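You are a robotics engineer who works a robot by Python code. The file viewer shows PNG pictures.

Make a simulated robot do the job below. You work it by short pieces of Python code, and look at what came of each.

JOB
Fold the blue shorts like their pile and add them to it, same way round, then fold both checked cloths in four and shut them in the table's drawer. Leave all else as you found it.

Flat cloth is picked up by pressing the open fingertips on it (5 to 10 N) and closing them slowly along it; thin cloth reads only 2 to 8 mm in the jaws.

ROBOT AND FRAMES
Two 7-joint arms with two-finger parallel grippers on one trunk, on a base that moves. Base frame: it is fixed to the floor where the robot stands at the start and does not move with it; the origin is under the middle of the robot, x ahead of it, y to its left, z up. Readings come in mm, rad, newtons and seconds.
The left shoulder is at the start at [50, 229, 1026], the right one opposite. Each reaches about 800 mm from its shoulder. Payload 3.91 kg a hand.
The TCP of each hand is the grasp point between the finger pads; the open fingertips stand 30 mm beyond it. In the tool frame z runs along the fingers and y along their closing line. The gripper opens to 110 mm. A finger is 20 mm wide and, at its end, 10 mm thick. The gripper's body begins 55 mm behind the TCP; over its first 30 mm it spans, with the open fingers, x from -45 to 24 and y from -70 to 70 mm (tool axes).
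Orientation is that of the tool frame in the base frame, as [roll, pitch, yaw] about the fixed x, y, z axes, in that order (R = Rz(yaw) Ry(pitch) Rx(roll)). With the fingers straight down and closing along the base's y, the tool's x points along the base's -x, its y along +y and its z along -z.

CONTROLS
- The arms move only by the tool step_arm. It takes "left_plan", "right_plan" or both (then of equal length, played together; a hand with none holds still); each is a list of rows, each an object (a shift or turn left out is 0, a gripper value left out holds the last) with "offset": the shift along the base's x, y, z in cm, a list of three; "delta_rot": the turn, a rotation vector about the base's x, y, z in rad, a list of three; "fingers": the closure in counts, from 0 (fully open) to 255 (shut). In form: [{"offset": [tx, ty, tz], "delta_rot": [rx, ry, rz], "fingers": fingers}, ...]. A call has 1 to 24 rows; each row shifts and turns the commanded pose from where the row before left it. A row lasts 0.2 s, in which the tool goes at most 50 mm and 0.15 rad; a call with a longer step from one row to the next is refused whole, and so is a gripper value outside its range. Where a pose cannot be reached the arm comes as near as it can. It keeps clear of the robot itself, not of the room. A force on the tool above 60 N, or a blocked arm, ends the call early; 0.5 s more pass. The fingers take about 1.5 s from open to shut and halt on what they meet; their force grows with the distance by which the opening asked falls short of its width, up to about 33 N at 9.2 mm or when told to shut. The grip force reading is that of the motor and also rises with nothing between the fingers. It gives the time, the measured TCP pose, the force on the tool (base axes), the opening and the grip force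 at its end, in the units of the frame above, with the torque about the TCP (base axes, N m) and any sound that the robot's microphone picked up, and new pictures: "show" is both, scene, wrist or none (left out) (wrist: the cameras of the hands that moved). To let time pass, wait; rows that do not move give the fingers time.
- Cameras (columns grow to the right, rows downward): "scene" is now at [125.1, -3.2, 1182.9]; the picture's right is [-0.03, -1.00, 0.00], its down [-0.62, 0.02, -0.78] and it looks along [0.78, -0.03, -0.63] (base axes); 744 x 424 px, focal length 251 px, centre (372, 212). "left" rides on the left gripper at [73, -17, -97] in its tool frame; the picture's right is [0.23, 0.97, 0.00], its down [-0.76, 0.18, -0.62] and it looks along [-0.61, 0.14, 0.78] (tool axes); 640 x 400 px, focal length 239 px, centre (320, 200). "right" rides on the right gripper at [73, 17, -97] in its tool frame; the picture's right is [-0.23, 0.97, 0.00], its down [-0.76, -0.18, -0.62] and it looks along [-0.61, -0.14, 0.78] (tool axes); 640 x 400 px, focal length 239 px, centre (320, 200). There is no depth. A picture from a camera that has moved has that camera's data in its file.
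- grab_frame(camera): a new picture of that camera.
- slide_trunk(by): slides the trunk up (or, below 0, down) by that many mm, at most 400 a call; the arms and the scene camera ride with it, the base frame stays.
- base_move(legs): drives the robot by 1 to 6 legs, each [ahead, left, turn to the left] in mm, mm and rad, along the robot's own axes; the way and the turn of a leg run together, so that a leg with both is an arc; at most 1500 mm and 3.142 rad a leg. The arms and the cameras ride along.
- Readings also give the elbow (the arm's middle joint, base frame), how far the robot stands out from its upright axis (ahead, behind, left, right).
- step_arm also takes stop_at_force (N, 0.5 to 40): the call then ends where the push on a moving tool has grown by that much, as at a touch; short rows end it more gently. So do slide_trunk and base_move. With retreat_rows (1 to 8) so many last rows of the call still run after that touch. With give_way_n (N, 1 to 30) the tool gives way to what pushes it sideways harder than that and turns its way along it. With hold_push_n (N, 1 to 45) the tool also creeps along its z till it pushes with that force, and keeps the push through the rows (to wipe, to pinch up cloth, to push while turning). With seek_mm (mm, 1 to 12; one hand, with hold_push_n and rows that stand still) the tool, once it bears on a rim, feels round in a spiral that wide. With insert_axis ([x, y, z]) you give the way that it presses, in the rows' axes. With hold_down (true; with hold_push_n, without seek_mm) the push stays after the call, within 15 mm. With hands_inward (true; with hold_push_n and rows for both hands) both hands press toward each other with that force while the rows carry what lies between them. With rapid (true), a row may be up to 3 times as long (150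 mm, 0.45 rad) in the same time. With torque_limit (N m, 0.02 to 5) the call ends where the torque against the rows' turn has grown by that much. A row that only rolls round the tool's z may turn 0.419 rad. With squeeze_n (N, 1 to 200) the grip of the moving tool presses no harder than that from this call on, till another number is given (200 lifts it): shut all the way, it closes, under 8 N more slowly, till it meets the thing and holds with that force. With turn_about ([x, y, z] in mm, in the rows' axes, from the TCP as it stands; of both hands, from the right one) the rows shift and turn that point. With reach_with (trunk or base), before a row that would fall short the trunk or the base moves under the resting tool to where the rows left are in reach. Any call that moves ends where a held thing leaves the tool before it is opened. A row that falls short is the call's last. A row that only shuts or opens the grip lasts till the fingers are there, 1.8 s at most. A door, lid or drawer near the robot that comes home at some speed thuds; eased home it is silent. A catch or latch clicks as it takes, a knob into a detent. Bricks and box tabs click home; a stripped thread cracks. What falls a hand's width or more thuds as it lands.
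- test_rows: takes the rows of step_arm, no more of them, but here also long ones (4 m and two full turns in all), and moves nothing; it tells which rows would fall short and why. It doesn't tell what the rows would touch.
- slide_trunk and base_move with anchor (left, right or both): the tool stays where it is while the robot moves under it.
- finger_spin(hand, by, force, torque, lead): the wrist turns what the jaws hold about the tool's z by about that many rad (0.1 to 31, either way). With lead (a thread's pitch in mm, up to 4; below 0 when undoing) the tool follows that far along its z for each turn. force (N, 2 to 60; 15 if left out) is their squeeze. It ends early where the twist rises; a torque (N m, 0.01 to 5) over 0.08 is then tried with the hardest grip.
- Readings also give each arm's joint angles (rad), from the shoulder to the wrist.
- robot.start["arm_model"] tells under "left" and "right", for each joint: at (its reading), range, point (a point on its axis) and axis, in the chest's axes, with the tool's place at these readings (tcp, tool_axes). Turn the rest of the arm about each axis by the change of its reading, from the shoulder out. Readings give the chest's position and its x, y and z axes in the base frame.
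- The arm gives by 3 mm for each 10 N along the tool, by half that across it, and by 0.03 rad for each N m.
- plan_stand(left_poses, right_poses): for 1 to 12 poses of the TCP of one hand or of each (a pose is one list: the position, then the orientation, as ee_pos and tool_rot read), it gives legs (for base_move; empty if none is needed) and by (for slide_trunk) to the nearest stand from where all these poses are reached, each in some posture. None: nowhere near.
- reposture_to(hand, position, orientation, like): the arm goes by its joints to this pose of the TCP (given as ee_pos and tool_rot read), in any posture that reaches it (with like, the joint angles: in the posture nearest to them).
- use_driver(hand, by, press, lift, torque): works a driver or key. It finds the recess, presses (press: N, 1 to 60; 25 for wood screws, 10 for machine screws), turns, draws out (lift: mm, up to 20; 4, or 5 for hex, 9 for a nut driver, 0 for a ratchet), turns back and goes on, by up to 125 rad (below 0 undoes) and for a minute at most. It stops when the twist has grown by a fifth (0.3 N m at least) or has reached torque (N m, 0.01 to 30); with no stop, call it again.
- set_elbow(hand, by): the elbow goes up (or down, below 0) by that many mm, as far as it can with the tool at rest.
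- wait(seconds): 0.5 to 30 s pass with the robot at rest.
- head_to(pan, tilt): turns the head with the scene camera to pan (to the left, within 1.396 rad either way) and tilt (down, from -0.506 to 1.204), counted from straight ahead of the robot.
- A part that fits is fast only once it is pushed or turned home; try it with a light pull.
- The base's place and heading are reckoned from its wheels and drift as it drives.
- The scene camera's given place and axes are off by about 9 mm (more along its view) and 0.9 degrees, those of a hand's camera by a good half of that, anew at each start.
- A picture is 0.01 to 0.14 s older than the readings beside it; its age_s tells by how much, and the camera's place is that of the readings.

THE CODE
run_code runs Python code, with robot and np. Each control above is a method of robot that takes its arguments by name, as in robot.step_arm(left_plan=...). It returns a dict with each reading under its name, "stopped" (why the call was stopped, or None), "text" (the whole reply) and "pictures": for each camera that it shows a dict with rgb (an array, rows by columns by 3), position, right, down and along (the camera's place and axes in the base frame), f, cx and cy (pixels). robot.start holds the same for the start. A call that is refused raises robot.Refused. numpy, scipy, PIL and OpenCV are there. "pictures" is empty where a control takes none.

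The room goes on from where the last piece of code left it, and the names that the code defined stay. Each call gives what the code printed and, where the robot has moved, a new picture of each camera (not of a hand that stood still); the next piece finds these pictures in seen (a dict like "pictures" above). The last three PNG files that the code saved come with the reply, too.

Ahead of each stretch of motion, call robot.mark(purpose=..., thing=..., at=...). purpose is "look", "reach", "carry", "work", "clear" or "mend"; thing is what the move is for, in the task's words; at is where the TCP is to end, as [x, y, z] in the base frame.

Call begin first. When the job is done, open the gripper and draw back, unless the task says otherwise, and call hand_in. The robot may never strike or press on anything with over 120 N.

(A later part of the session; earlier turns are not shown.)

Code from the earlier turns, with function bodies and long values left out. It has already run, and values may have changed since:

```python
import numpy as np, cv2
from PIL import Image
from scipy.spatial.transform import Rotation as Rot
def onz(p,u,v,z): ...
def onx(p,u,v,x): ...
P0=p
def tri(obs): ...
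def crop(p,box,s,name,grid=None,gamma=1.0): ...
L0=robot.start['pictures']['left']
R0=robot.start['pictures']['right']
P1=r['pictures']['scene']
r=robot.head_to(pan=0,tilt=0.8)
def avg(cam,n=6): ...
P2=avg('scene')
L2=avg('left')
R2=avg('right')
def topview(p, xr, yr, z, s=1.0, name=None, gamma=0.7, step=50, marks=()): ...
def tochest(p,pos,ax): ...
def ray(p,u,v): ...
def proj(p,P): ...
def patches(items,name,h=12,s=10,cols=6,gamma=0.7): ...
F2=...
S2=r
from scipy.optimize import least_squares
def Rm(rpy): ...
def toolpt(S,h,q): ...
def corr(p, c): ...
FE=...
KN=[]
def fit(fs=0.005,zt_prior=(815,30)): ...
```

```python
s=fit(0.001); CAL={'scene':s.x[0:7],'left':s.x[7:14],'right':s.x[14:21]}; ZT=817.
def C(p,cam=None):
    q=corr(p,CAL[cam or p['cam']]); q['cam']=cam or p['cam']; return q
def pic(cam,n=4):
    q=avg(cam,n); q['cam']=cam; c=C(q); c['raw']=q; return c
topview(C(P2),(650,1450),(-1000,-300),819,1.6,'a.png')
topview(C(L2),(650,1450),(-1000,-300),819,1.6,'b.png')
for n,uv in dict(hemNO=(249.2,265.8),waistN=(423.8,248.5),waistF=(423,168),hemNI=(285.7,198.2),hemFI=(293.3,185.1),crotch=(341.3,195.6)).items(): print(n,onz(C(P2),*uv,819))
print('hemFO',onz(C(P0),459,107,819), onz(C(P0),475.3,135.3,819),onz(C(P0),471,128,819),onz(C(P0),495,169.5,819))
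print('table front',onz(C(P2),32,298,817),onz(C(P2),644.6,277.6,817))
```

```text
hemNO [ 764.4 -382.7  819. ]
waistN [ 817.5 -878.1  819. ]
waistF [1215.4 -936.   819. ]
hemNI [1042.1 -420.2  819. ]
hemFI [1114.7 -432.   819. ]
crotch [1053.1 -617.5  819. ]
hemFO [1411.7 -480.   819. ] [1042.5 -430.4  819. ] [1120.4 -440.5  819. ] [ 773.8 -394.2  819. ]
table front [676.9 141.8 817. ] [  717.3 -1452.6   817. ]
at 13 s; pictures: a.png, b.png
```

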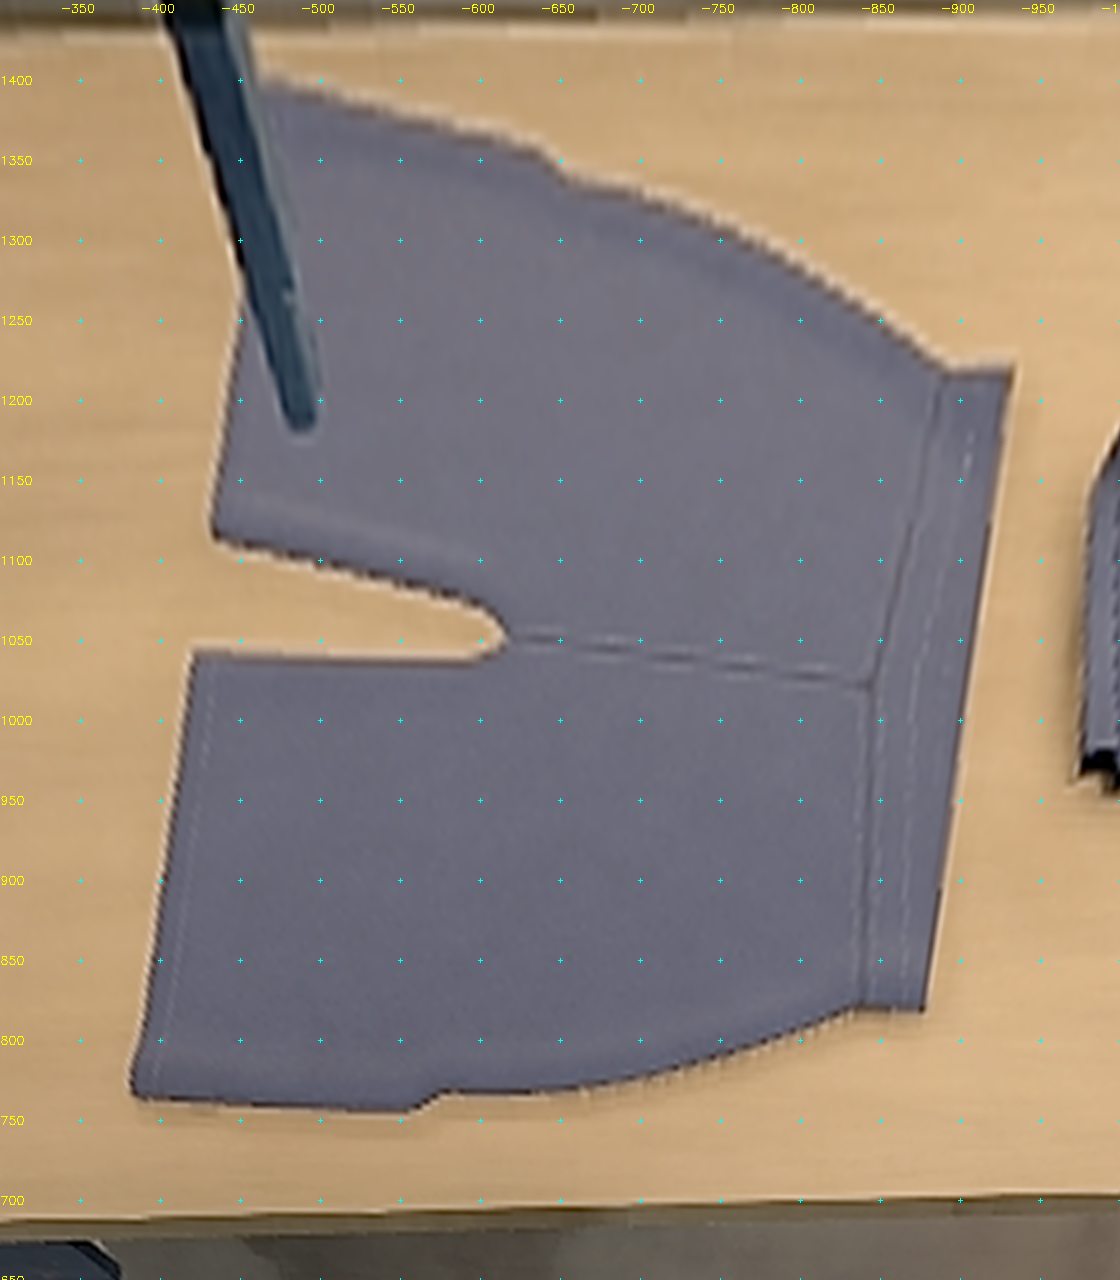

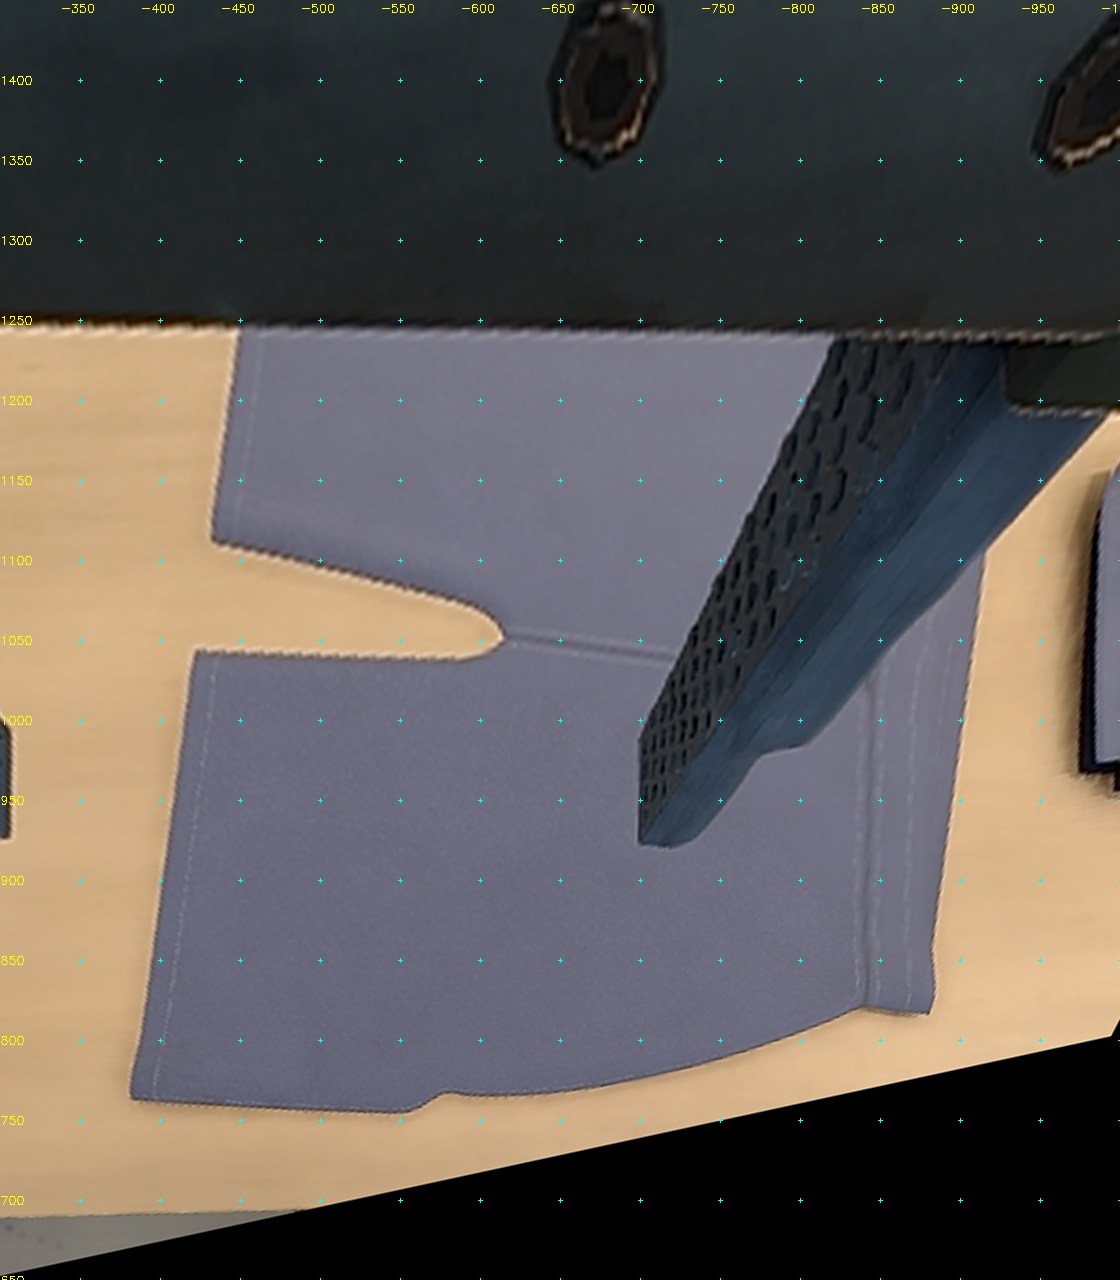

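```python
from scipy.interpolate import PchipInterpolator
R0t=np.diag([-1.,1,-1]); D=np.radians
def ori(pitch=0,yaw=0,roll=0):
    return Rot.from_euler('z',D(yaw)).as_matrix()@Rot.from_euler('y',D(pitch)).as_matrix()@Rot.from_euler('x',D(roll)).as_matrix()@R0t
def cnt(w): return int(round(np.clip(255*(1-w/110.),0,255)))
ST={'S':S2}
def upd(r):
    ST['S']=r; return r
def cur(h): S=ST['S']; return np.array(S[h+'_ee_pos'],float),Rm(S[h+'_tool_rot'])
def tip(h): p,R=cur(h); return p+30*R[:,2]
def tcp(t,R): return np.array(t,float)-30*R[:,2]
def show(r=None):
    r=r or ST['S']
    print('t',r['t'],'stop',r['stopped'],'base',r.get('robot x, y, heading'),'chest',r.get('chest position'))
    for h in('left','right'):
        R=Rm(r[h+'_tool_rot']); e=Rot.from_matrix(R@R0t.T).as_euler('xyz',degrees=True)
        print(' ',h,'tip',np.array(r[h+'_ee_pos'])+30*R[:,2],'roll,pitch,yaw',e,'F',r[h+'_contact_force'],'w',r[h+'_width'],'g',r[h+'_grip_force'],'elb',r[h+'_elbow'])
def plan(W,step=40,rstep=0.12,n=None,ease=0.35,start=None):
    # W: {hand:[(tip,R,width or None),...]} same number of waypoints per hand; smooth path through them
    hs=list(W); K=len(W[hs[0]]); P={};Q={};Wd={}
    for h in hs:
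        p0,R0_=(start[h] if start else cur(h)); t0=p0+30*R0_[:,2]
        P[h]=np.array([t0]+[w[0] for w in W[h]],float); Q[h]=[R0_]+[w[1] for w in W[h]]
        Wd[h]=[ST['S'][h+'_width']]+[w[2] if len(w)>2 else None for w in W[h]]
    seg=np.array([max(max(np.linalg.norm(P[h][i+1]-P[h][i])/step,np.linalg.norm(Rot.from_matrix(Q[h][i+1]@Q[h][i].T).as_rotvec())/rstep,1e-3) for h in hs) for i in range(K)])
    T=np.r_[0,np.cumsum(seg)]; N=n or max(2,int(np.ceil(T[-1]*(1+ease*0.6))))
    while True:
        u=np.arange(1,N+1)/N; u=(1-ease)*u+ease*(3*u**2-2*u**3); ts=u*T[-1]; out={};ok=True; ends={}
        for h in hs:
            f=PchipInterpolator(T,P[h]); pp,Rp=tcp(P[h][0],Q[h][0]),Q[h][0]; rows=[]
            for t in ts:
                i=min(np.searchsorted(T,t-1e-9)-1,K-1); i=max(i,0); a=(t-T[i])/seg[i]
                R=Rot.from_rotvec(a*Rot.from_matrix(Q[h][i+1]@Q[h][i].T).as_rotvec()).as_matrix()@Q[h][i]
                p=tcp(f(t),R); dr=Rot.from_matrix(R@Rp.T).as_rotvec()
                row={'offset':[float(x) for x in (p-pp)/10],'delta_rot':[float(x) for x in dr]}
                if Wd[h][i+1] is not None:
                    w0=[w for w in Wd[h][:i+1] if w is not None][-1]
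                    row['fingers']=cnt(w0+(Wd[h][i+1]-w0)*min(1,a))
                if np.linalg.norm(p-pp)>49.5 or np.linalg.norm(dr)>0.148: ok=False
                rows.append(row); pp,Rp=p,R
            out[h+'_plan']=rows
        if ok: return out
        N+=1
def go(W,step=40,rstep=0.12,n=None,ease=0.35,quiet=False,**kw):
    pl=plan(W,step,rstep,n,ease); N=len(next(iter(pl.values())))
    for i in range(0,N,24):
        r=upd(robot.step_arm(**{k:v[i:i+24] for k,v in pl.items()},**kw))
        if r['stopped']: break
    if not quiet: show(r)
    extra(r)
    return r
def extra(r):
    for l in r['text'].split('\n'):
        if not any(l.startswith(k) for k in('t:','left_','right_','trunk travel','robot x','stands out','chest ','head pan')): print('   >',l)
def test(W,**k):
    pl=plan(W,**k); print(len(next(iter(pl.values()))),robot.test_rows(**{k:v[:24] for k,v in pl.items()})['text'])
def pose(t,R): return [float(x) for x in np.r_[tcp(t,R),Rot.from_matrix(R).as_euler('xyz')]]
Wc=np.array([1016.4,-907,0]); dd=np.array([0.128,0.992,0]); nn=np.array([0.992,-0.128,0]); UP=np.array([0,0,1.])
TH0=-35
Rg=ori(TH0,-7.35)
def tip_from_contact(c,R):
    # tip centre such that the lowest edge of the fingertip is at c
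    x=R[:,0]; s=-np.sign(x[2]) if abs(x[2])>0.05 else 0
    return np.array(c,float)-s*10*x
cL=Wc+dd*456+nn*(-303)+UP*ZT; cR=Wc+dd*35+nn*(-184)+UP*ZT
print(cL,cR)
gL=tip_from_contact(cL,Rg); gR=tip_from_contact(cR,Rg)
print(robot.plan_stand(left_poses=[pose(gL,Rg),pose([530,-416,1015],ori(5))],right_poses=[pose(gR,Rg),pose([605,-850,940],ori(5))])['text'])
test({'left':[(gL+UP*150,Rg,42)],'right':[(gR+UP*150,Rg,42)]})
```

```text
[ 774.2 -415.9  817. ] [ 838.4 -848.7  817. ]
legs: []
by: 0.0
10 every row is in reach
at 13 s; pictures: scene
```

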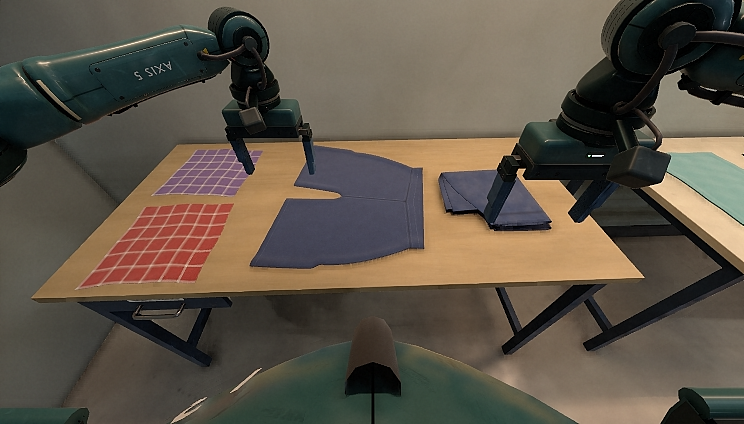

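```python
robot.mark(purpose="reach",thing="blue shorts, near hem corner and near waist corner",at=[float(x) for x in tcp(gL,Rg)])
upd(robot.slide_trunk(by=-110))
r=go({'left':[(gL+UP*25,Rg,42)],'right':[(gR+UP*25,Rg,42)]})
P3=pic('scene');L3=pic('left');R3=pic('right')
topview(L3,(700,900),(-560,-300),819,4,'a.png',step=20,marks=[cL])
topview(R3,(760,960),(-980,-720),819,4,'b.png',step=20,marks=[cR])
```

```text
t 17.9 stop None base [276.0, -727.4, -0.009] chest [274.2, -724.3, 1157.2]
  left tip [ 782.1 -416.4  846.7] roll,pitch,yaw [  0.2 -34.7  -7.3] F [-0.1, 0.4, -0.1] w 42.1 g 0.0 elb [445.9, -210.9, 1123.1]
  right tip [ 846.2 -849.7  846.8] roll,pitch,yaw [ -0.  -35.   -7.4] F [-0.3, 0.0, 0.4] w 42.1 g 0.0 elb [601.2, -1088.0, 1132.0]
   > left joints allow a turn about the tool's z of: [0.873, -5.411]
   > right joints allow a turn about the tool's z of: [5.236, -1.745]
at 18 s; pictures: scene, right, left, a.png, b.png
```

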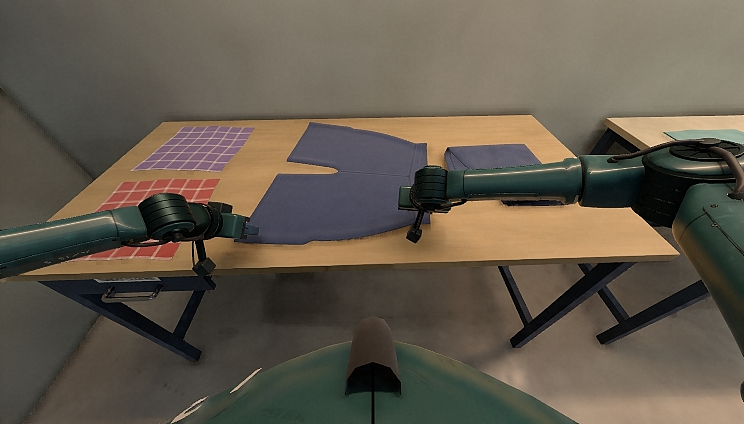

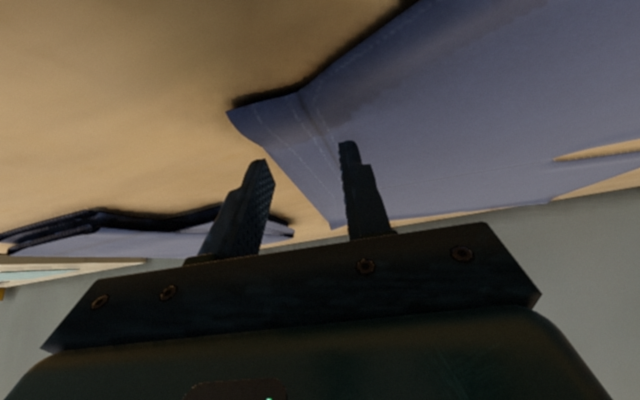

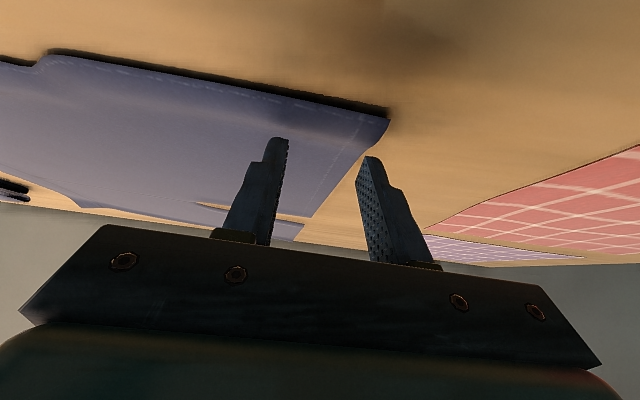

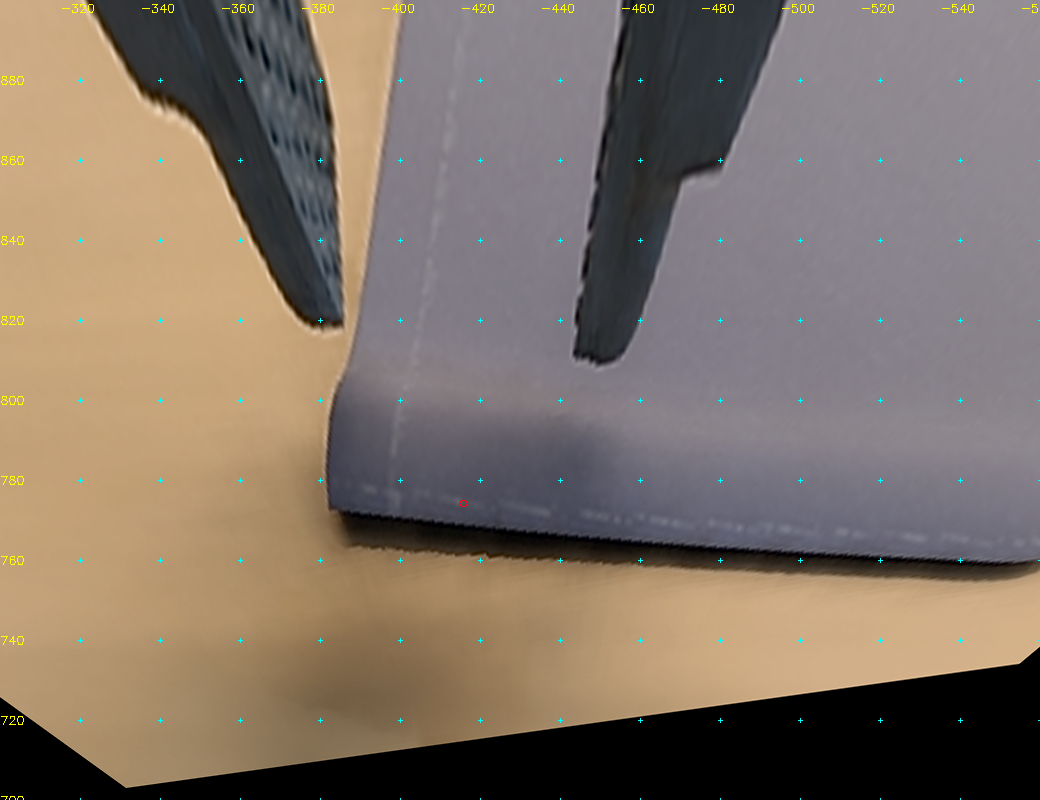

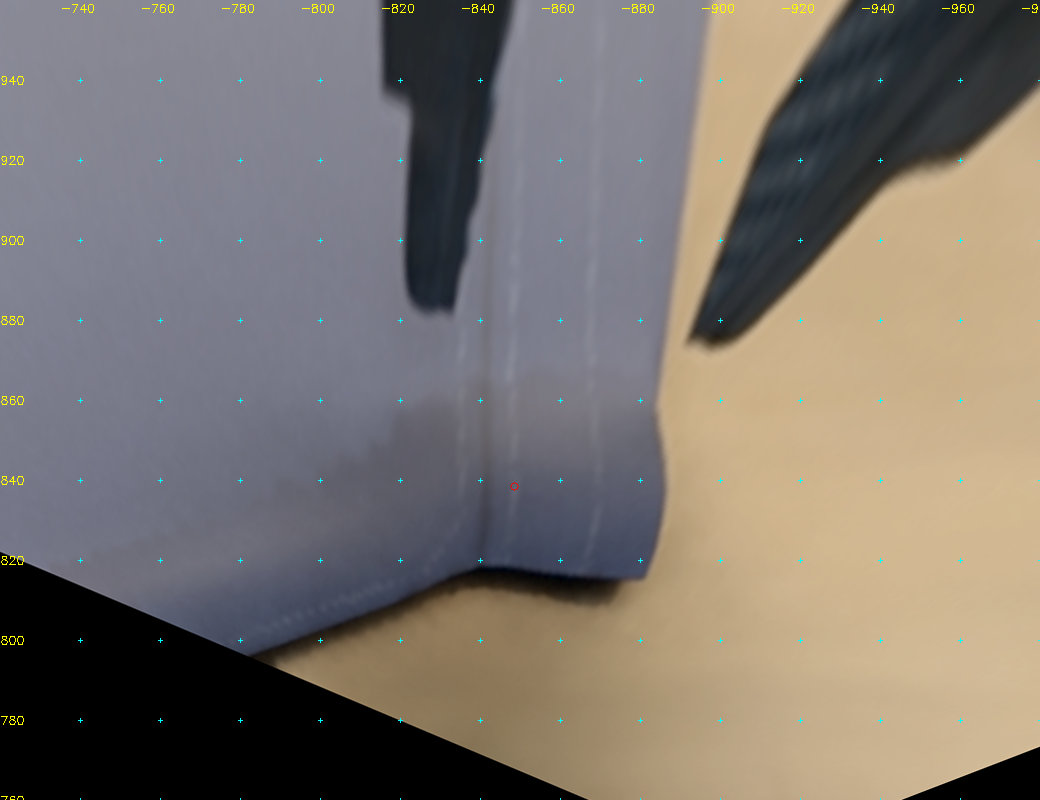

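```python
gL=gL+np.array([4,-1,0]); 
r=go({'left':[(gL+UP*9,Rg)],'right':[(gR+UP*9,Rg)]},step=12,quiet=True)
still=lambda n,**k:[dict(offset=[0,0,0],**k) for i in range(n)]
r=upd(robot.step_arm(left_plan=still(7),right_plan=still(7),hold_push_n=7,insert_axis=[0,0,-1])); show(); extra(r)
```

```text
> left joints allow a turn about the tool's z of: [0.873, -6.283]
   > right joints allow a turn about the tool's z of: [5.061, -1.745]
t 20.2 stop None base [276.0, -727.4, -0.009] chest [273.0, -724.6, 1156.9]
  left tip [ 786.7 -418.   829. ] roll,pitch,yaw [  0.  -35.6  -7.6] F [-0.9, 0.6, 6.7] w 42.1 g 0.1 elb [450.9, -213.9, 1116.1]
  right tip [ 846.4 -849.7  825.5] roll,pitch,yaw [  0.1 -35.4  -7.4] F [-0.8, -0.8, 7.4] w 42.1 g 0.0 elb [601.1, -1084.1, 1120.1]
   > left joints allow a turn about the tool's z of: [0.873, -6.283]
   > right joints allow a turn about the tool's z of: [5.061, -1.92]
at 20 s; pictures: scene, right, left
```

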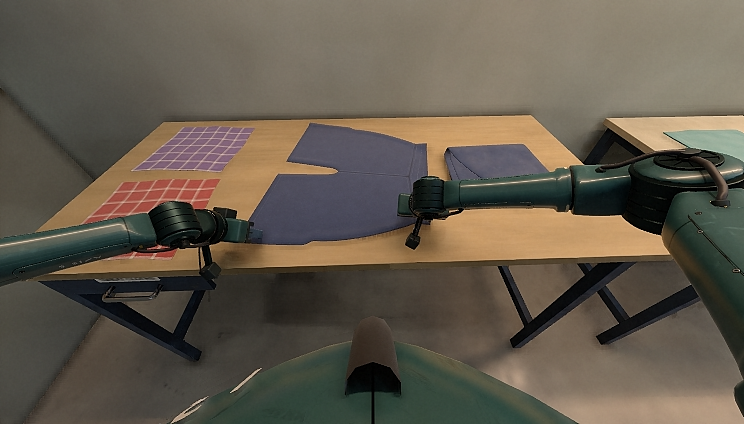

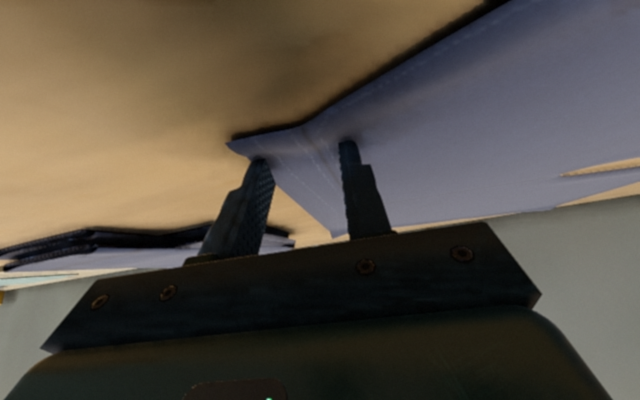

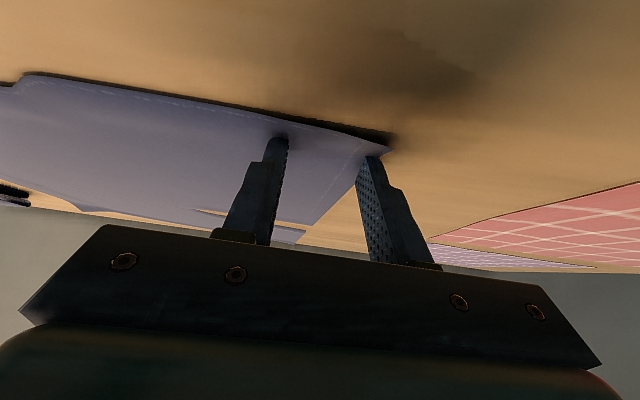

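```python
def closing(w0,n,shift,tail=3,w1=0):
    rows=[dict(offset=[float(x) for x in np.array(shift,float)/n/10],fingers=cnt(w0+(w1-w0)*(i+1)/n)) for i in range(n)]
    return rows+[dict(offset=[0,0,0],fingers=cnt(w1)) for i in range(tail)]
r=upd(robot.step_arm(left_plan=closing(42,10,-dd*14),right_plan=closing(42,10,dd*14),hold_push_n=7,insert_axis=[0,0,-1])); show(); extra(r)
```

```text
t 23.0 stop None base [276.0, -727.4, -0.009] chest [273.1, -724.6, 1156.9]
  left tip [ 785.1 -431.6  828.8] roll,pitch,yaw [ -0.1 -35.8  -7.3] F [0.5, 2.3, 6.7] w 3.9 g 33.5 elb [456.9, -218.1, 1112.0]
  right tip [ 849.  -837.8  825.5] roll,pitch,yaw [  0.1 -35.2  -7.4] F [-0.3, -2.2, 7.6] w 4.6 g 3.1 elb [606.0, -1072.9, 1118.0]
   > left joints allow a turn about the tool's z of: [1.222, -6.283]
   > right joints allow a turn about the tool's z of: [5.061, -1.92]
at 23 s; pictures: scene, right, left
```

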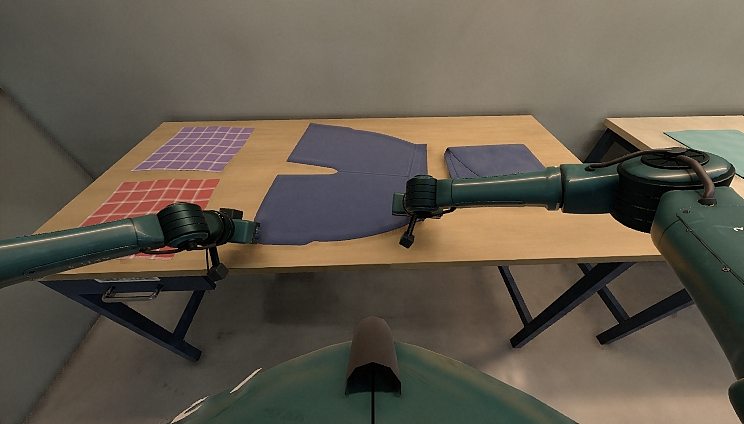

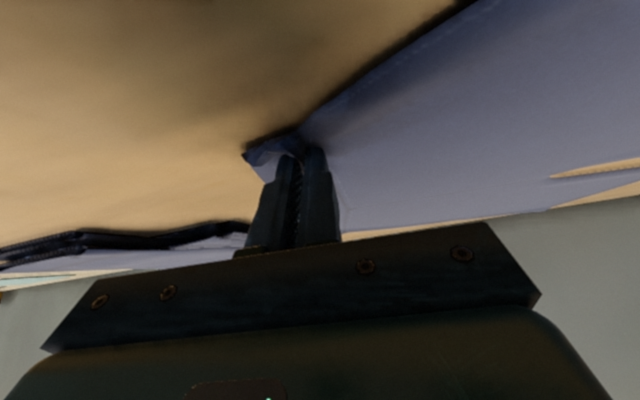

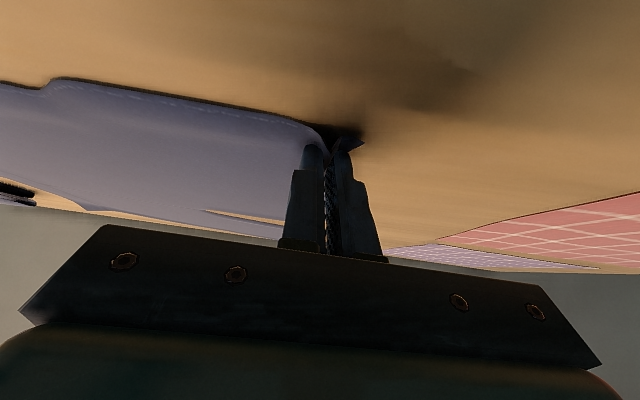

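```python
r=robot.grab_frame(camera='right'); print(r['text'])
L4=pic('left');R4=pic('right')
crop(L4,(250,100,410,220),6,'a.png',None,0.5);crop(R4,(220,100,380,220),6,'b.png',None,0.5)
```

```text
taken
at 23 s; pictures: a.png, b.png
```

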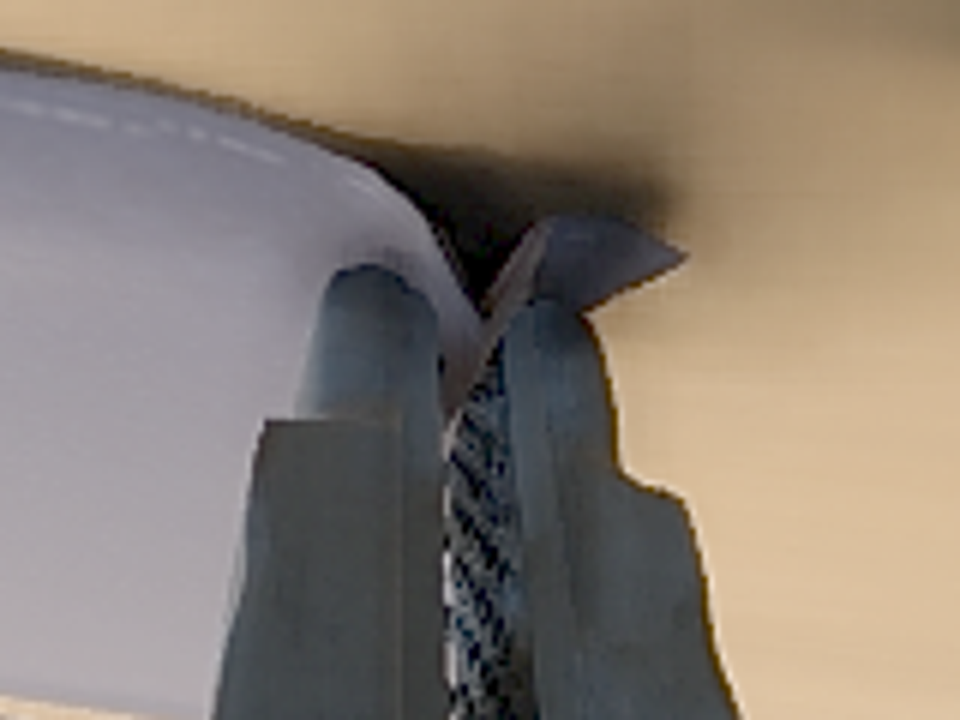

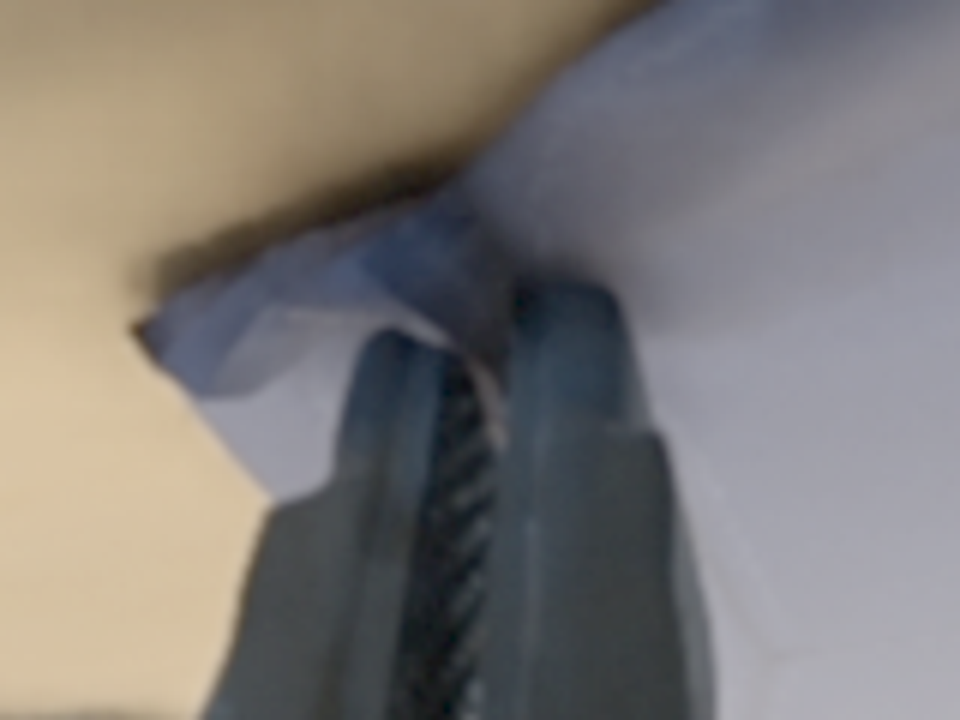

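```python
robot.mark(purpose="work",thing="blue shorts: lift the near leg and draw them nearer",at=[538,-458,1037])
W1={'left':[([775,-432,870],ori(-28,-7)),([720,-438,945],ori(-12,-5))],'right':[([842,-838,855],ori(-28,-7)),([798,-841,900],ori(-12,-5))]}
W2={'left':[([640,-448,985],ori(0,-3)),([540,-458,1007],ori(6,0))],'right':[([718,-847,920],ori(0,-3)),([620,-853,929],ori(6,0))]}
test({h:W1[h]+W2[h] for h in W1},step=30)
r=go(W1,step=22,rstep=0.09)
```

```text
14 every row is in reach
t 25.1 stop None base [276.0, -727.4, -0.009] chest [274.3, -724.1, 1157.1]
  left tip [ 719.3 -438.9  940.5] roll,pitch,yaw [ -0.  -11.4  -5. ] F [0.3, -0.4, -0.3] w 3.9 g 33.1 elb [466.9, -219.1, 1156.0]
  right tip [ 797.6 -839.2  896.7] roll,pitch,yaw [  0.  -11.5  -5. ] F [0.2, -0.2, -0.1] w 2.3 g 32.9 elb [601.1, -1089.9, 1161.5]
   > left joints allow a turn about the tool's z of: [0.524, -5.236]
   > right joints allow a turn about the tool's z of: [5.236, -1.047]
at 25 s; pictures: scene, right, left
```

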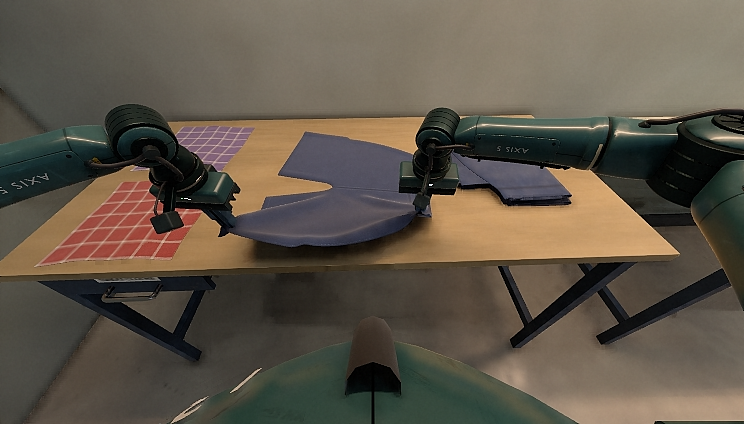

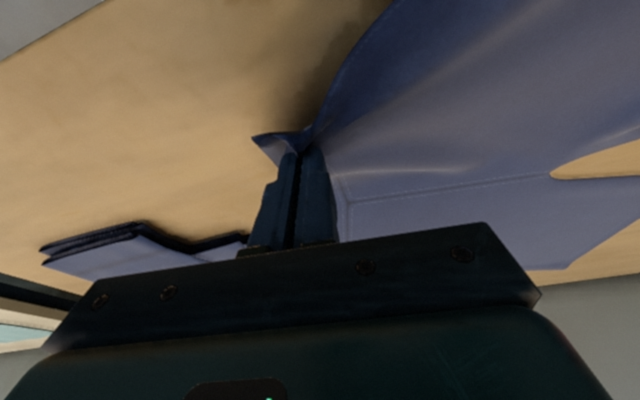

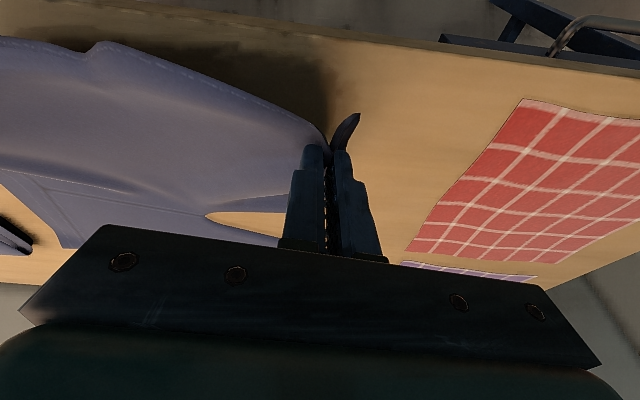

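```python
r=go(W2,step=24,rstep=0.09)
P5=pic('scene')
topview(P5,(650,1300),(-1000,-300),819,1.6,'a.png')
```

```text
t 27.8 stop None base [276.0, -727.4, -0.009] chest [274.0, -724.2, 1156.6]
  left tip [ 540.4 -457.5 1006.6] roll,pitch,yaw [-0.2  6.1 -0.3] F [0.8, -0.9, 0.1] w 3.9 g 33.1 elb [417.1, -199.1, 1174.9]
  right tip [ 620.6 -852.7  928.6] roll,pitch,yaw [0.1 5.8 0.3] F [0.6, 0.6, -0.6] w 2.3 g 32.9 elb [566.8, -1143.1, 1175.0]
   > left joints allow a turn about the tool's z of: [0.873, -5.061]
   > right joints allow a turn about the tool's z of: [5.061, -1.222]
at 28 s; pictures: scene, right, left, a.png
```

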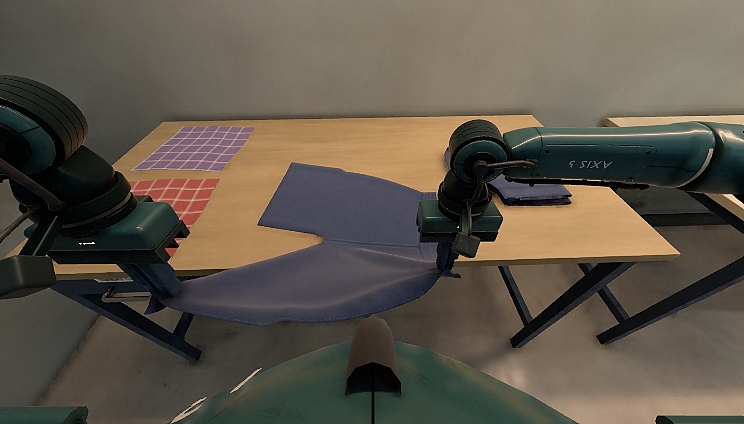

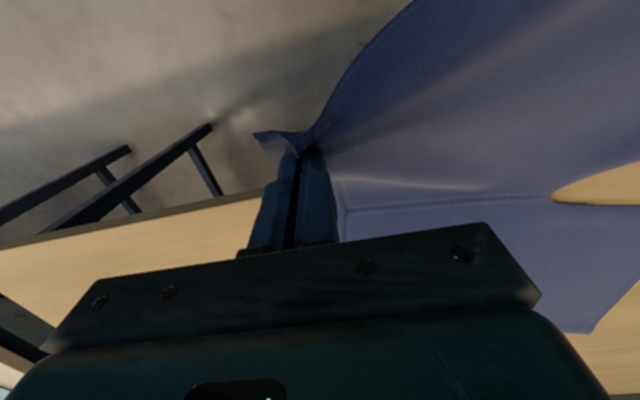

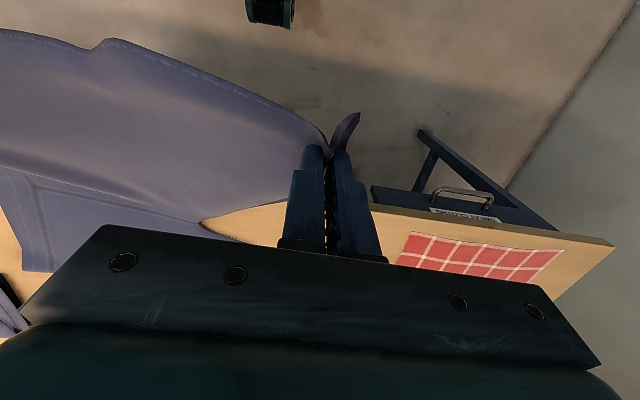

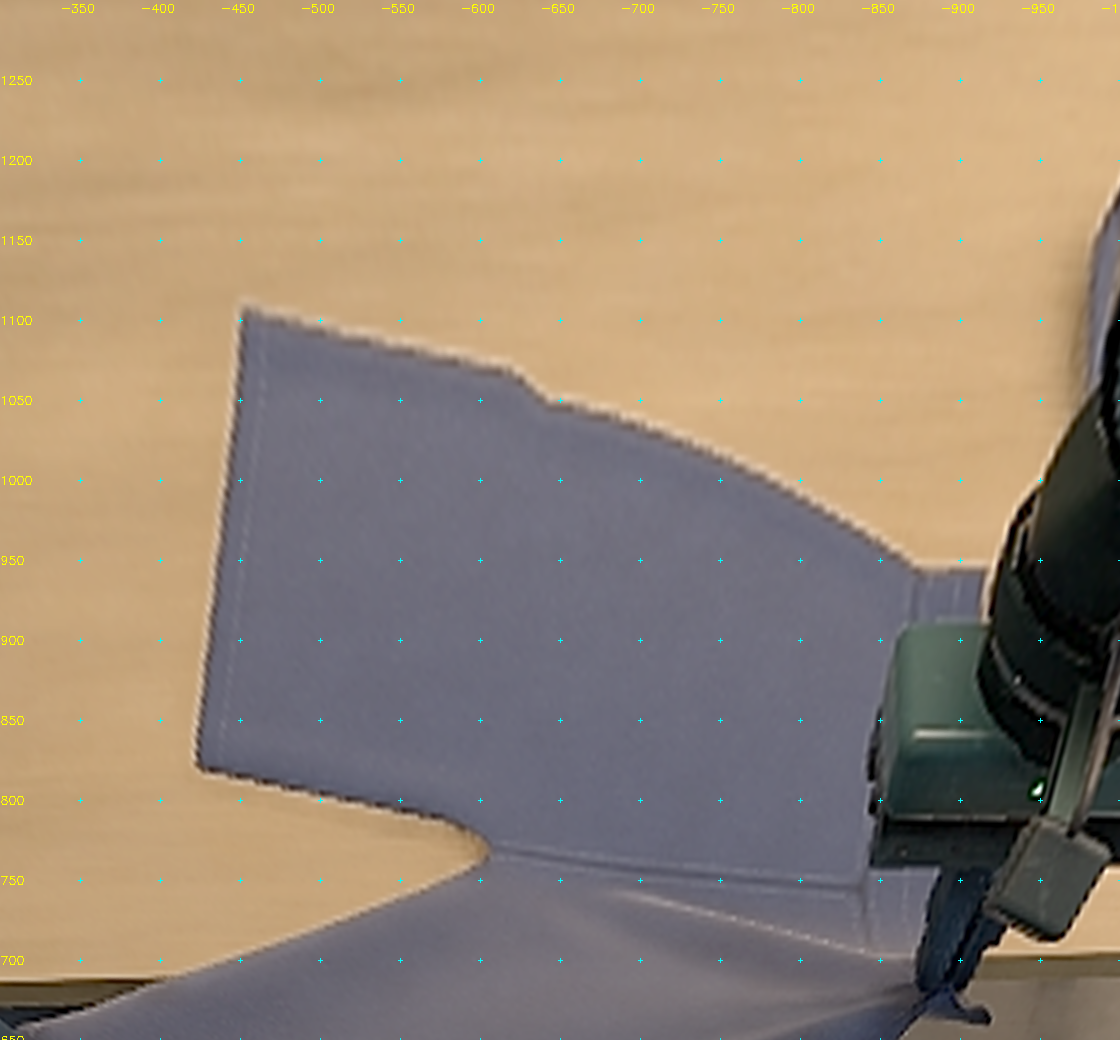

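```python
L5=pic('left'); print('wheel',onz(L5,270,26,80),onz(L5,270,26,150))
W3={'left':[([650,-466,1075],ori(9,-3)),([775,-472,1110],ori(12,-5))],'right':[([680,-856,975],ori(16,-3)),([745,-857,992],ori(28,-5))]}
test(W3,step=28)
robot.mark(purpose="work",thing="blue shorts: fold the near leg onto the far leg",at=[1062,-492,865])
pl=plan(W3,step=28); t=robot.test_rows(**pl)['text']
if 'every row' in t:
    r=go(W3,step=28,rstep=0.09)
    P6=pic('scene');R6=pic('right');L6=pic('left')
    topview(P6,(650,1300),(-1000,-300),819,1.6,'a.png')
```

```text
wheel [ 462.  -639.9   80. ] [ 463.6 -628.9  150. ]
12 every row is in reach
t 31.0 stop None base [276.0, -727.4, -0.009] chest [274.0, -724.2, 1155.6]
  left tip [ 774.1 -472.  1109.6] roll,pitch,yaw [-0.  12.  -4.7] F [0.2, -0.7, -0.1] w 3.9 g 33.6 elb [565.1, -327.9, 1261.9]
  right tip [ 743.9 -857.3  992.5] roll,pitch,yaw [-0.4 27.7 -5.4] F [0.2, 0.3, -0.4] w 2.3 g 32.9 elb [613.0, -1055.0, 1194.1]
   > left joints allow a turn about the tool's z of: [0.349, -5.76]
   > right joints allow a turn about the tool's z of: [5.585, -0.698]
at 33 s; pictures: scene, right, left, a.png
```

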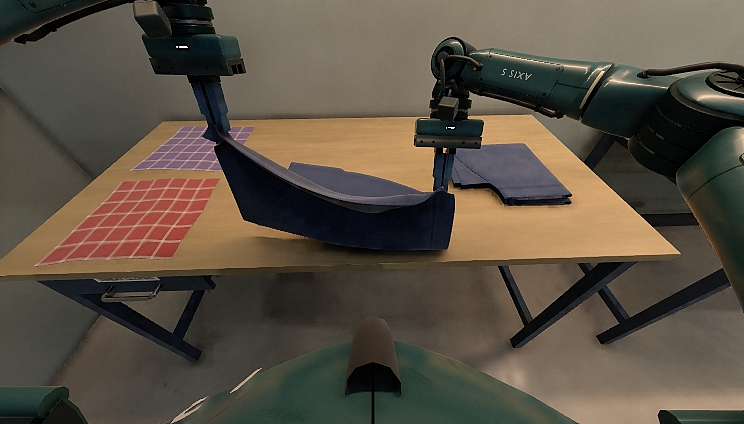

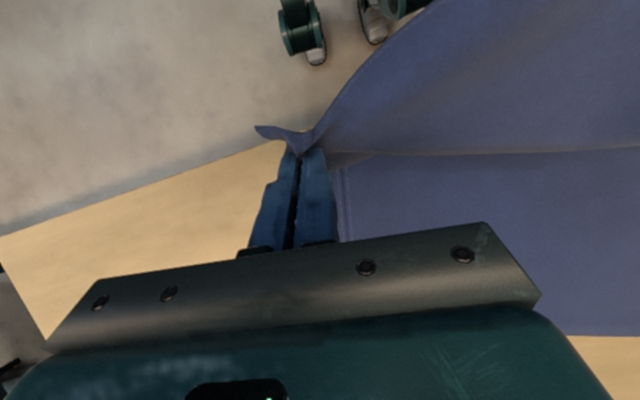

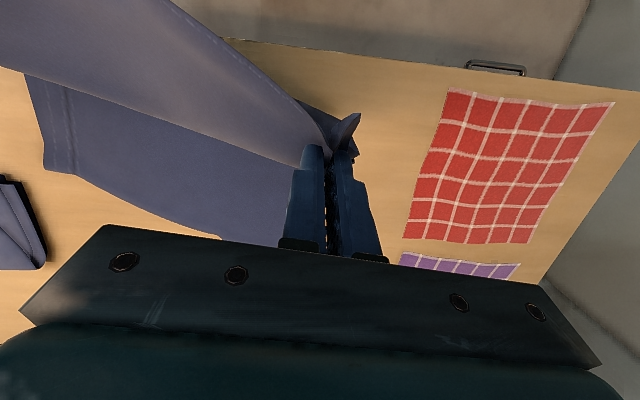

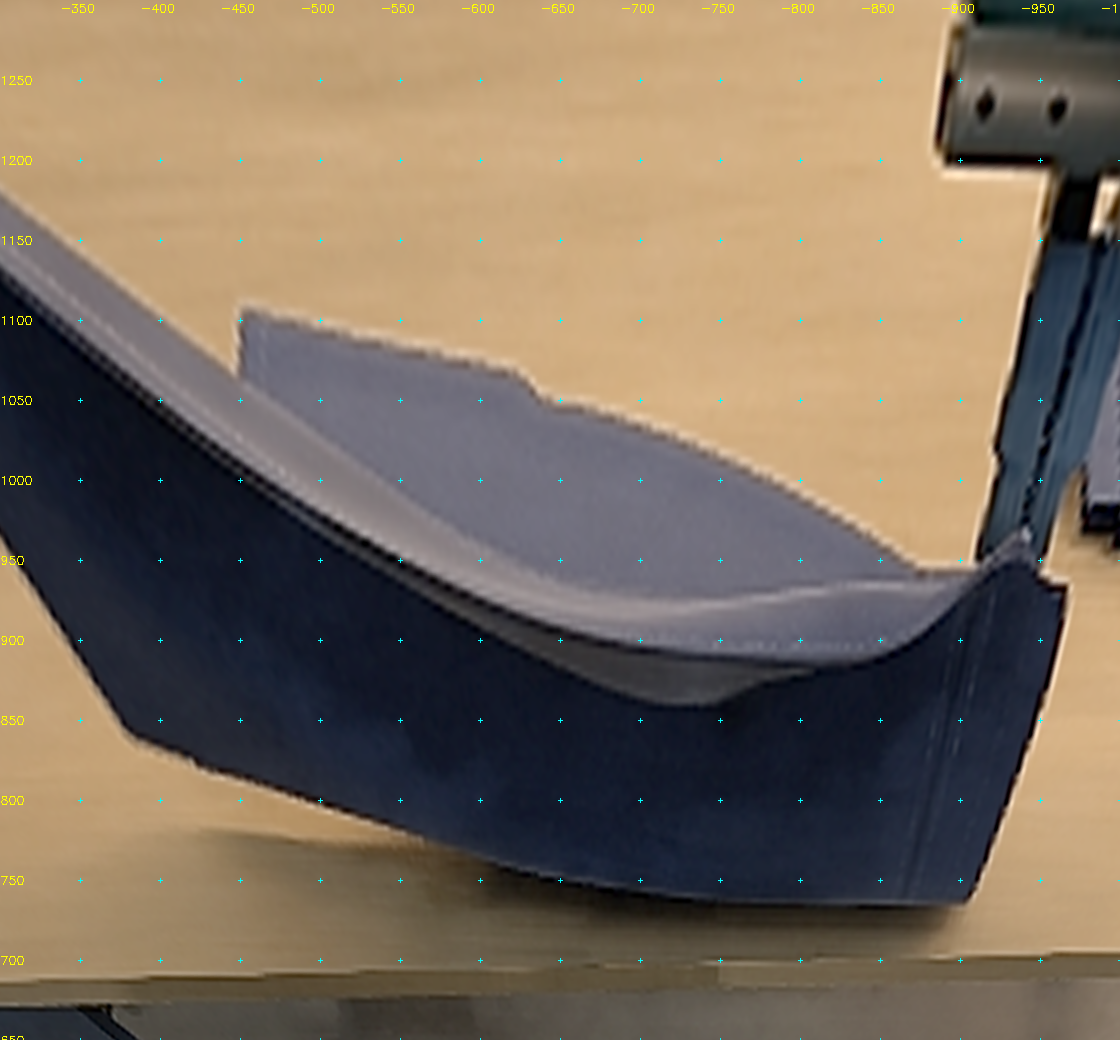

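```python
crop(R6,(250,0,460,90),6,'a.png',20,0.6); crop(L5,(220,0,320,50),8,'b.png',10,0.6)
for z in (0,100,300,500,700): print(z,onz(R6,303,55,z),onz(R6,315,65,z),onz(R6,377,44,z),onz(R6,400,15,z),onz(L5,270,26,z))
```

```text
0 [ 312.1 -909.3   -0. ] [ 366.7 -871.     0. ] [ 373.4 -600.5    0. ] [ 300.8 -489.     0. ] [ 460.2 -652.5    0. ]
100 [ 350.  -902.4  100. ] [ 399.7 -867.4  100. ] [ 405.8 -620.8  100. ] [ 339.7 -519.1  100. ] [ 462.5 -636.8  100. ]
300 [ 425.7 -888.6  300. ] [ 465.8 -860.4  300. ] [ 470.8 -661.4  300. ] [ 417.4 -579.4  300. ] [ 467.1 -605.3  300. ]
500 [ 501.4 -874.7  500. ] [ 532.  -853.3  500. ] [ 535.7 -702.   500. ] [ 495.1 -639.7  500. ] [ 471.7 -573.9  500. ]
700 [ 577.2 -860.9  700. ] [ 598.1 -846.2  700. ] [ 600.6 -742.6  700. ] [ 572.8 -700.   700. ] [ 476.4 -542.5  700. ]
at 33 s; pictures: a.png, b.png
```

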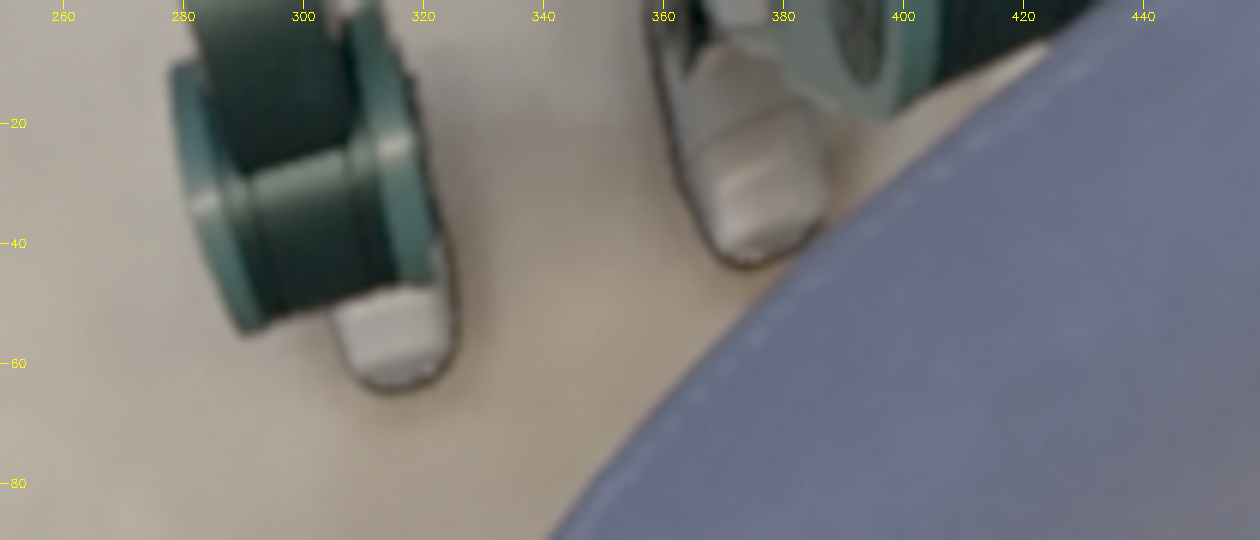

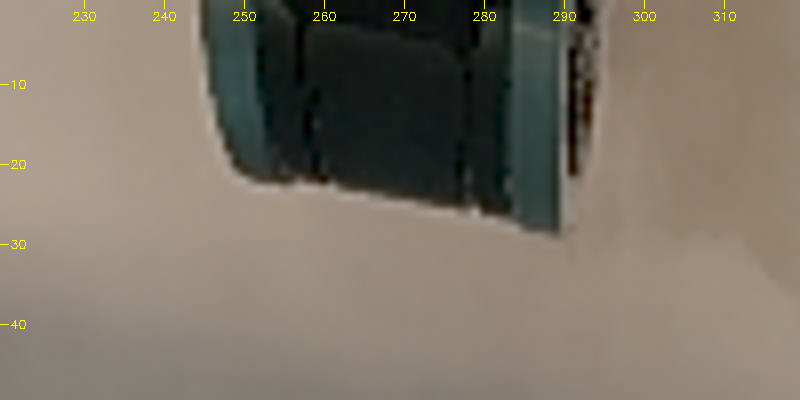

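```python
W4={'left':[([848,-477,1066],ori(10,-5))],'right':[([790,-860,970],ori(30,-5))]}
t=robot.test_rows(**plan(W4,step=25))['text']; print(t)
if 'every row' in t:
    r=go(W4,step=25)
    r=upd(robot.base_move(legs=[[212,30,0]],anchor='both')); show(); extra(r)
    P7=pic('scene')
    topview(P7,(650,1300),(-1350,-300),819,1.4,'a.png')
```

```text
every row is in reach
t 34.9 stop None base [276.0, -727.4, -0.009] chest [274.2, -724.2, 1155.6]
  left tip [ 848.1 -475.9 1066.3] roll,pitch,yaw [ 0.2  9.8 -5.2] F [0.1, -0.8, 0.0] w 3.9 g 32.7 elb [604.1, -384.0, 1239.2]
  right tip [ 791.  -859.9  969.9] roll,pitch,yaw [ 0.2 30.2 -4.7] F [0.3, 0.7, -0.1] w 2.3 g 33.1 elb [629.1, -997.0, 1172.9]
   > left joints allow a turn about the tool's z of: [0.175, -5.934]
   > right joints allow a turn about the tool's z of: [5.585, -0.524]
t 39.9 stop None base [484.0, -696.7, -0.013] chest [484.3, -697.9, 1156.6]
  left tip [ 846.7 -478.3 1066.5] roll,pitch,yaw [ 0.2  9.9 -5.3] F [0.2, -0.7, 0.3] w 3.9 g 32.9 elb [720.0, -234.0, 1242.9]
  right tip [ 788.6 -861.7  969.2] roll,pitch,yaw [ 0.2 30.4 -4.9] F [0.8, 0.3, -0.3] w 2.3 g 32.6 elb [758.9, -1137.0, 1183.0]
at 41 s; pictures: scene, right, left, a.png
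```

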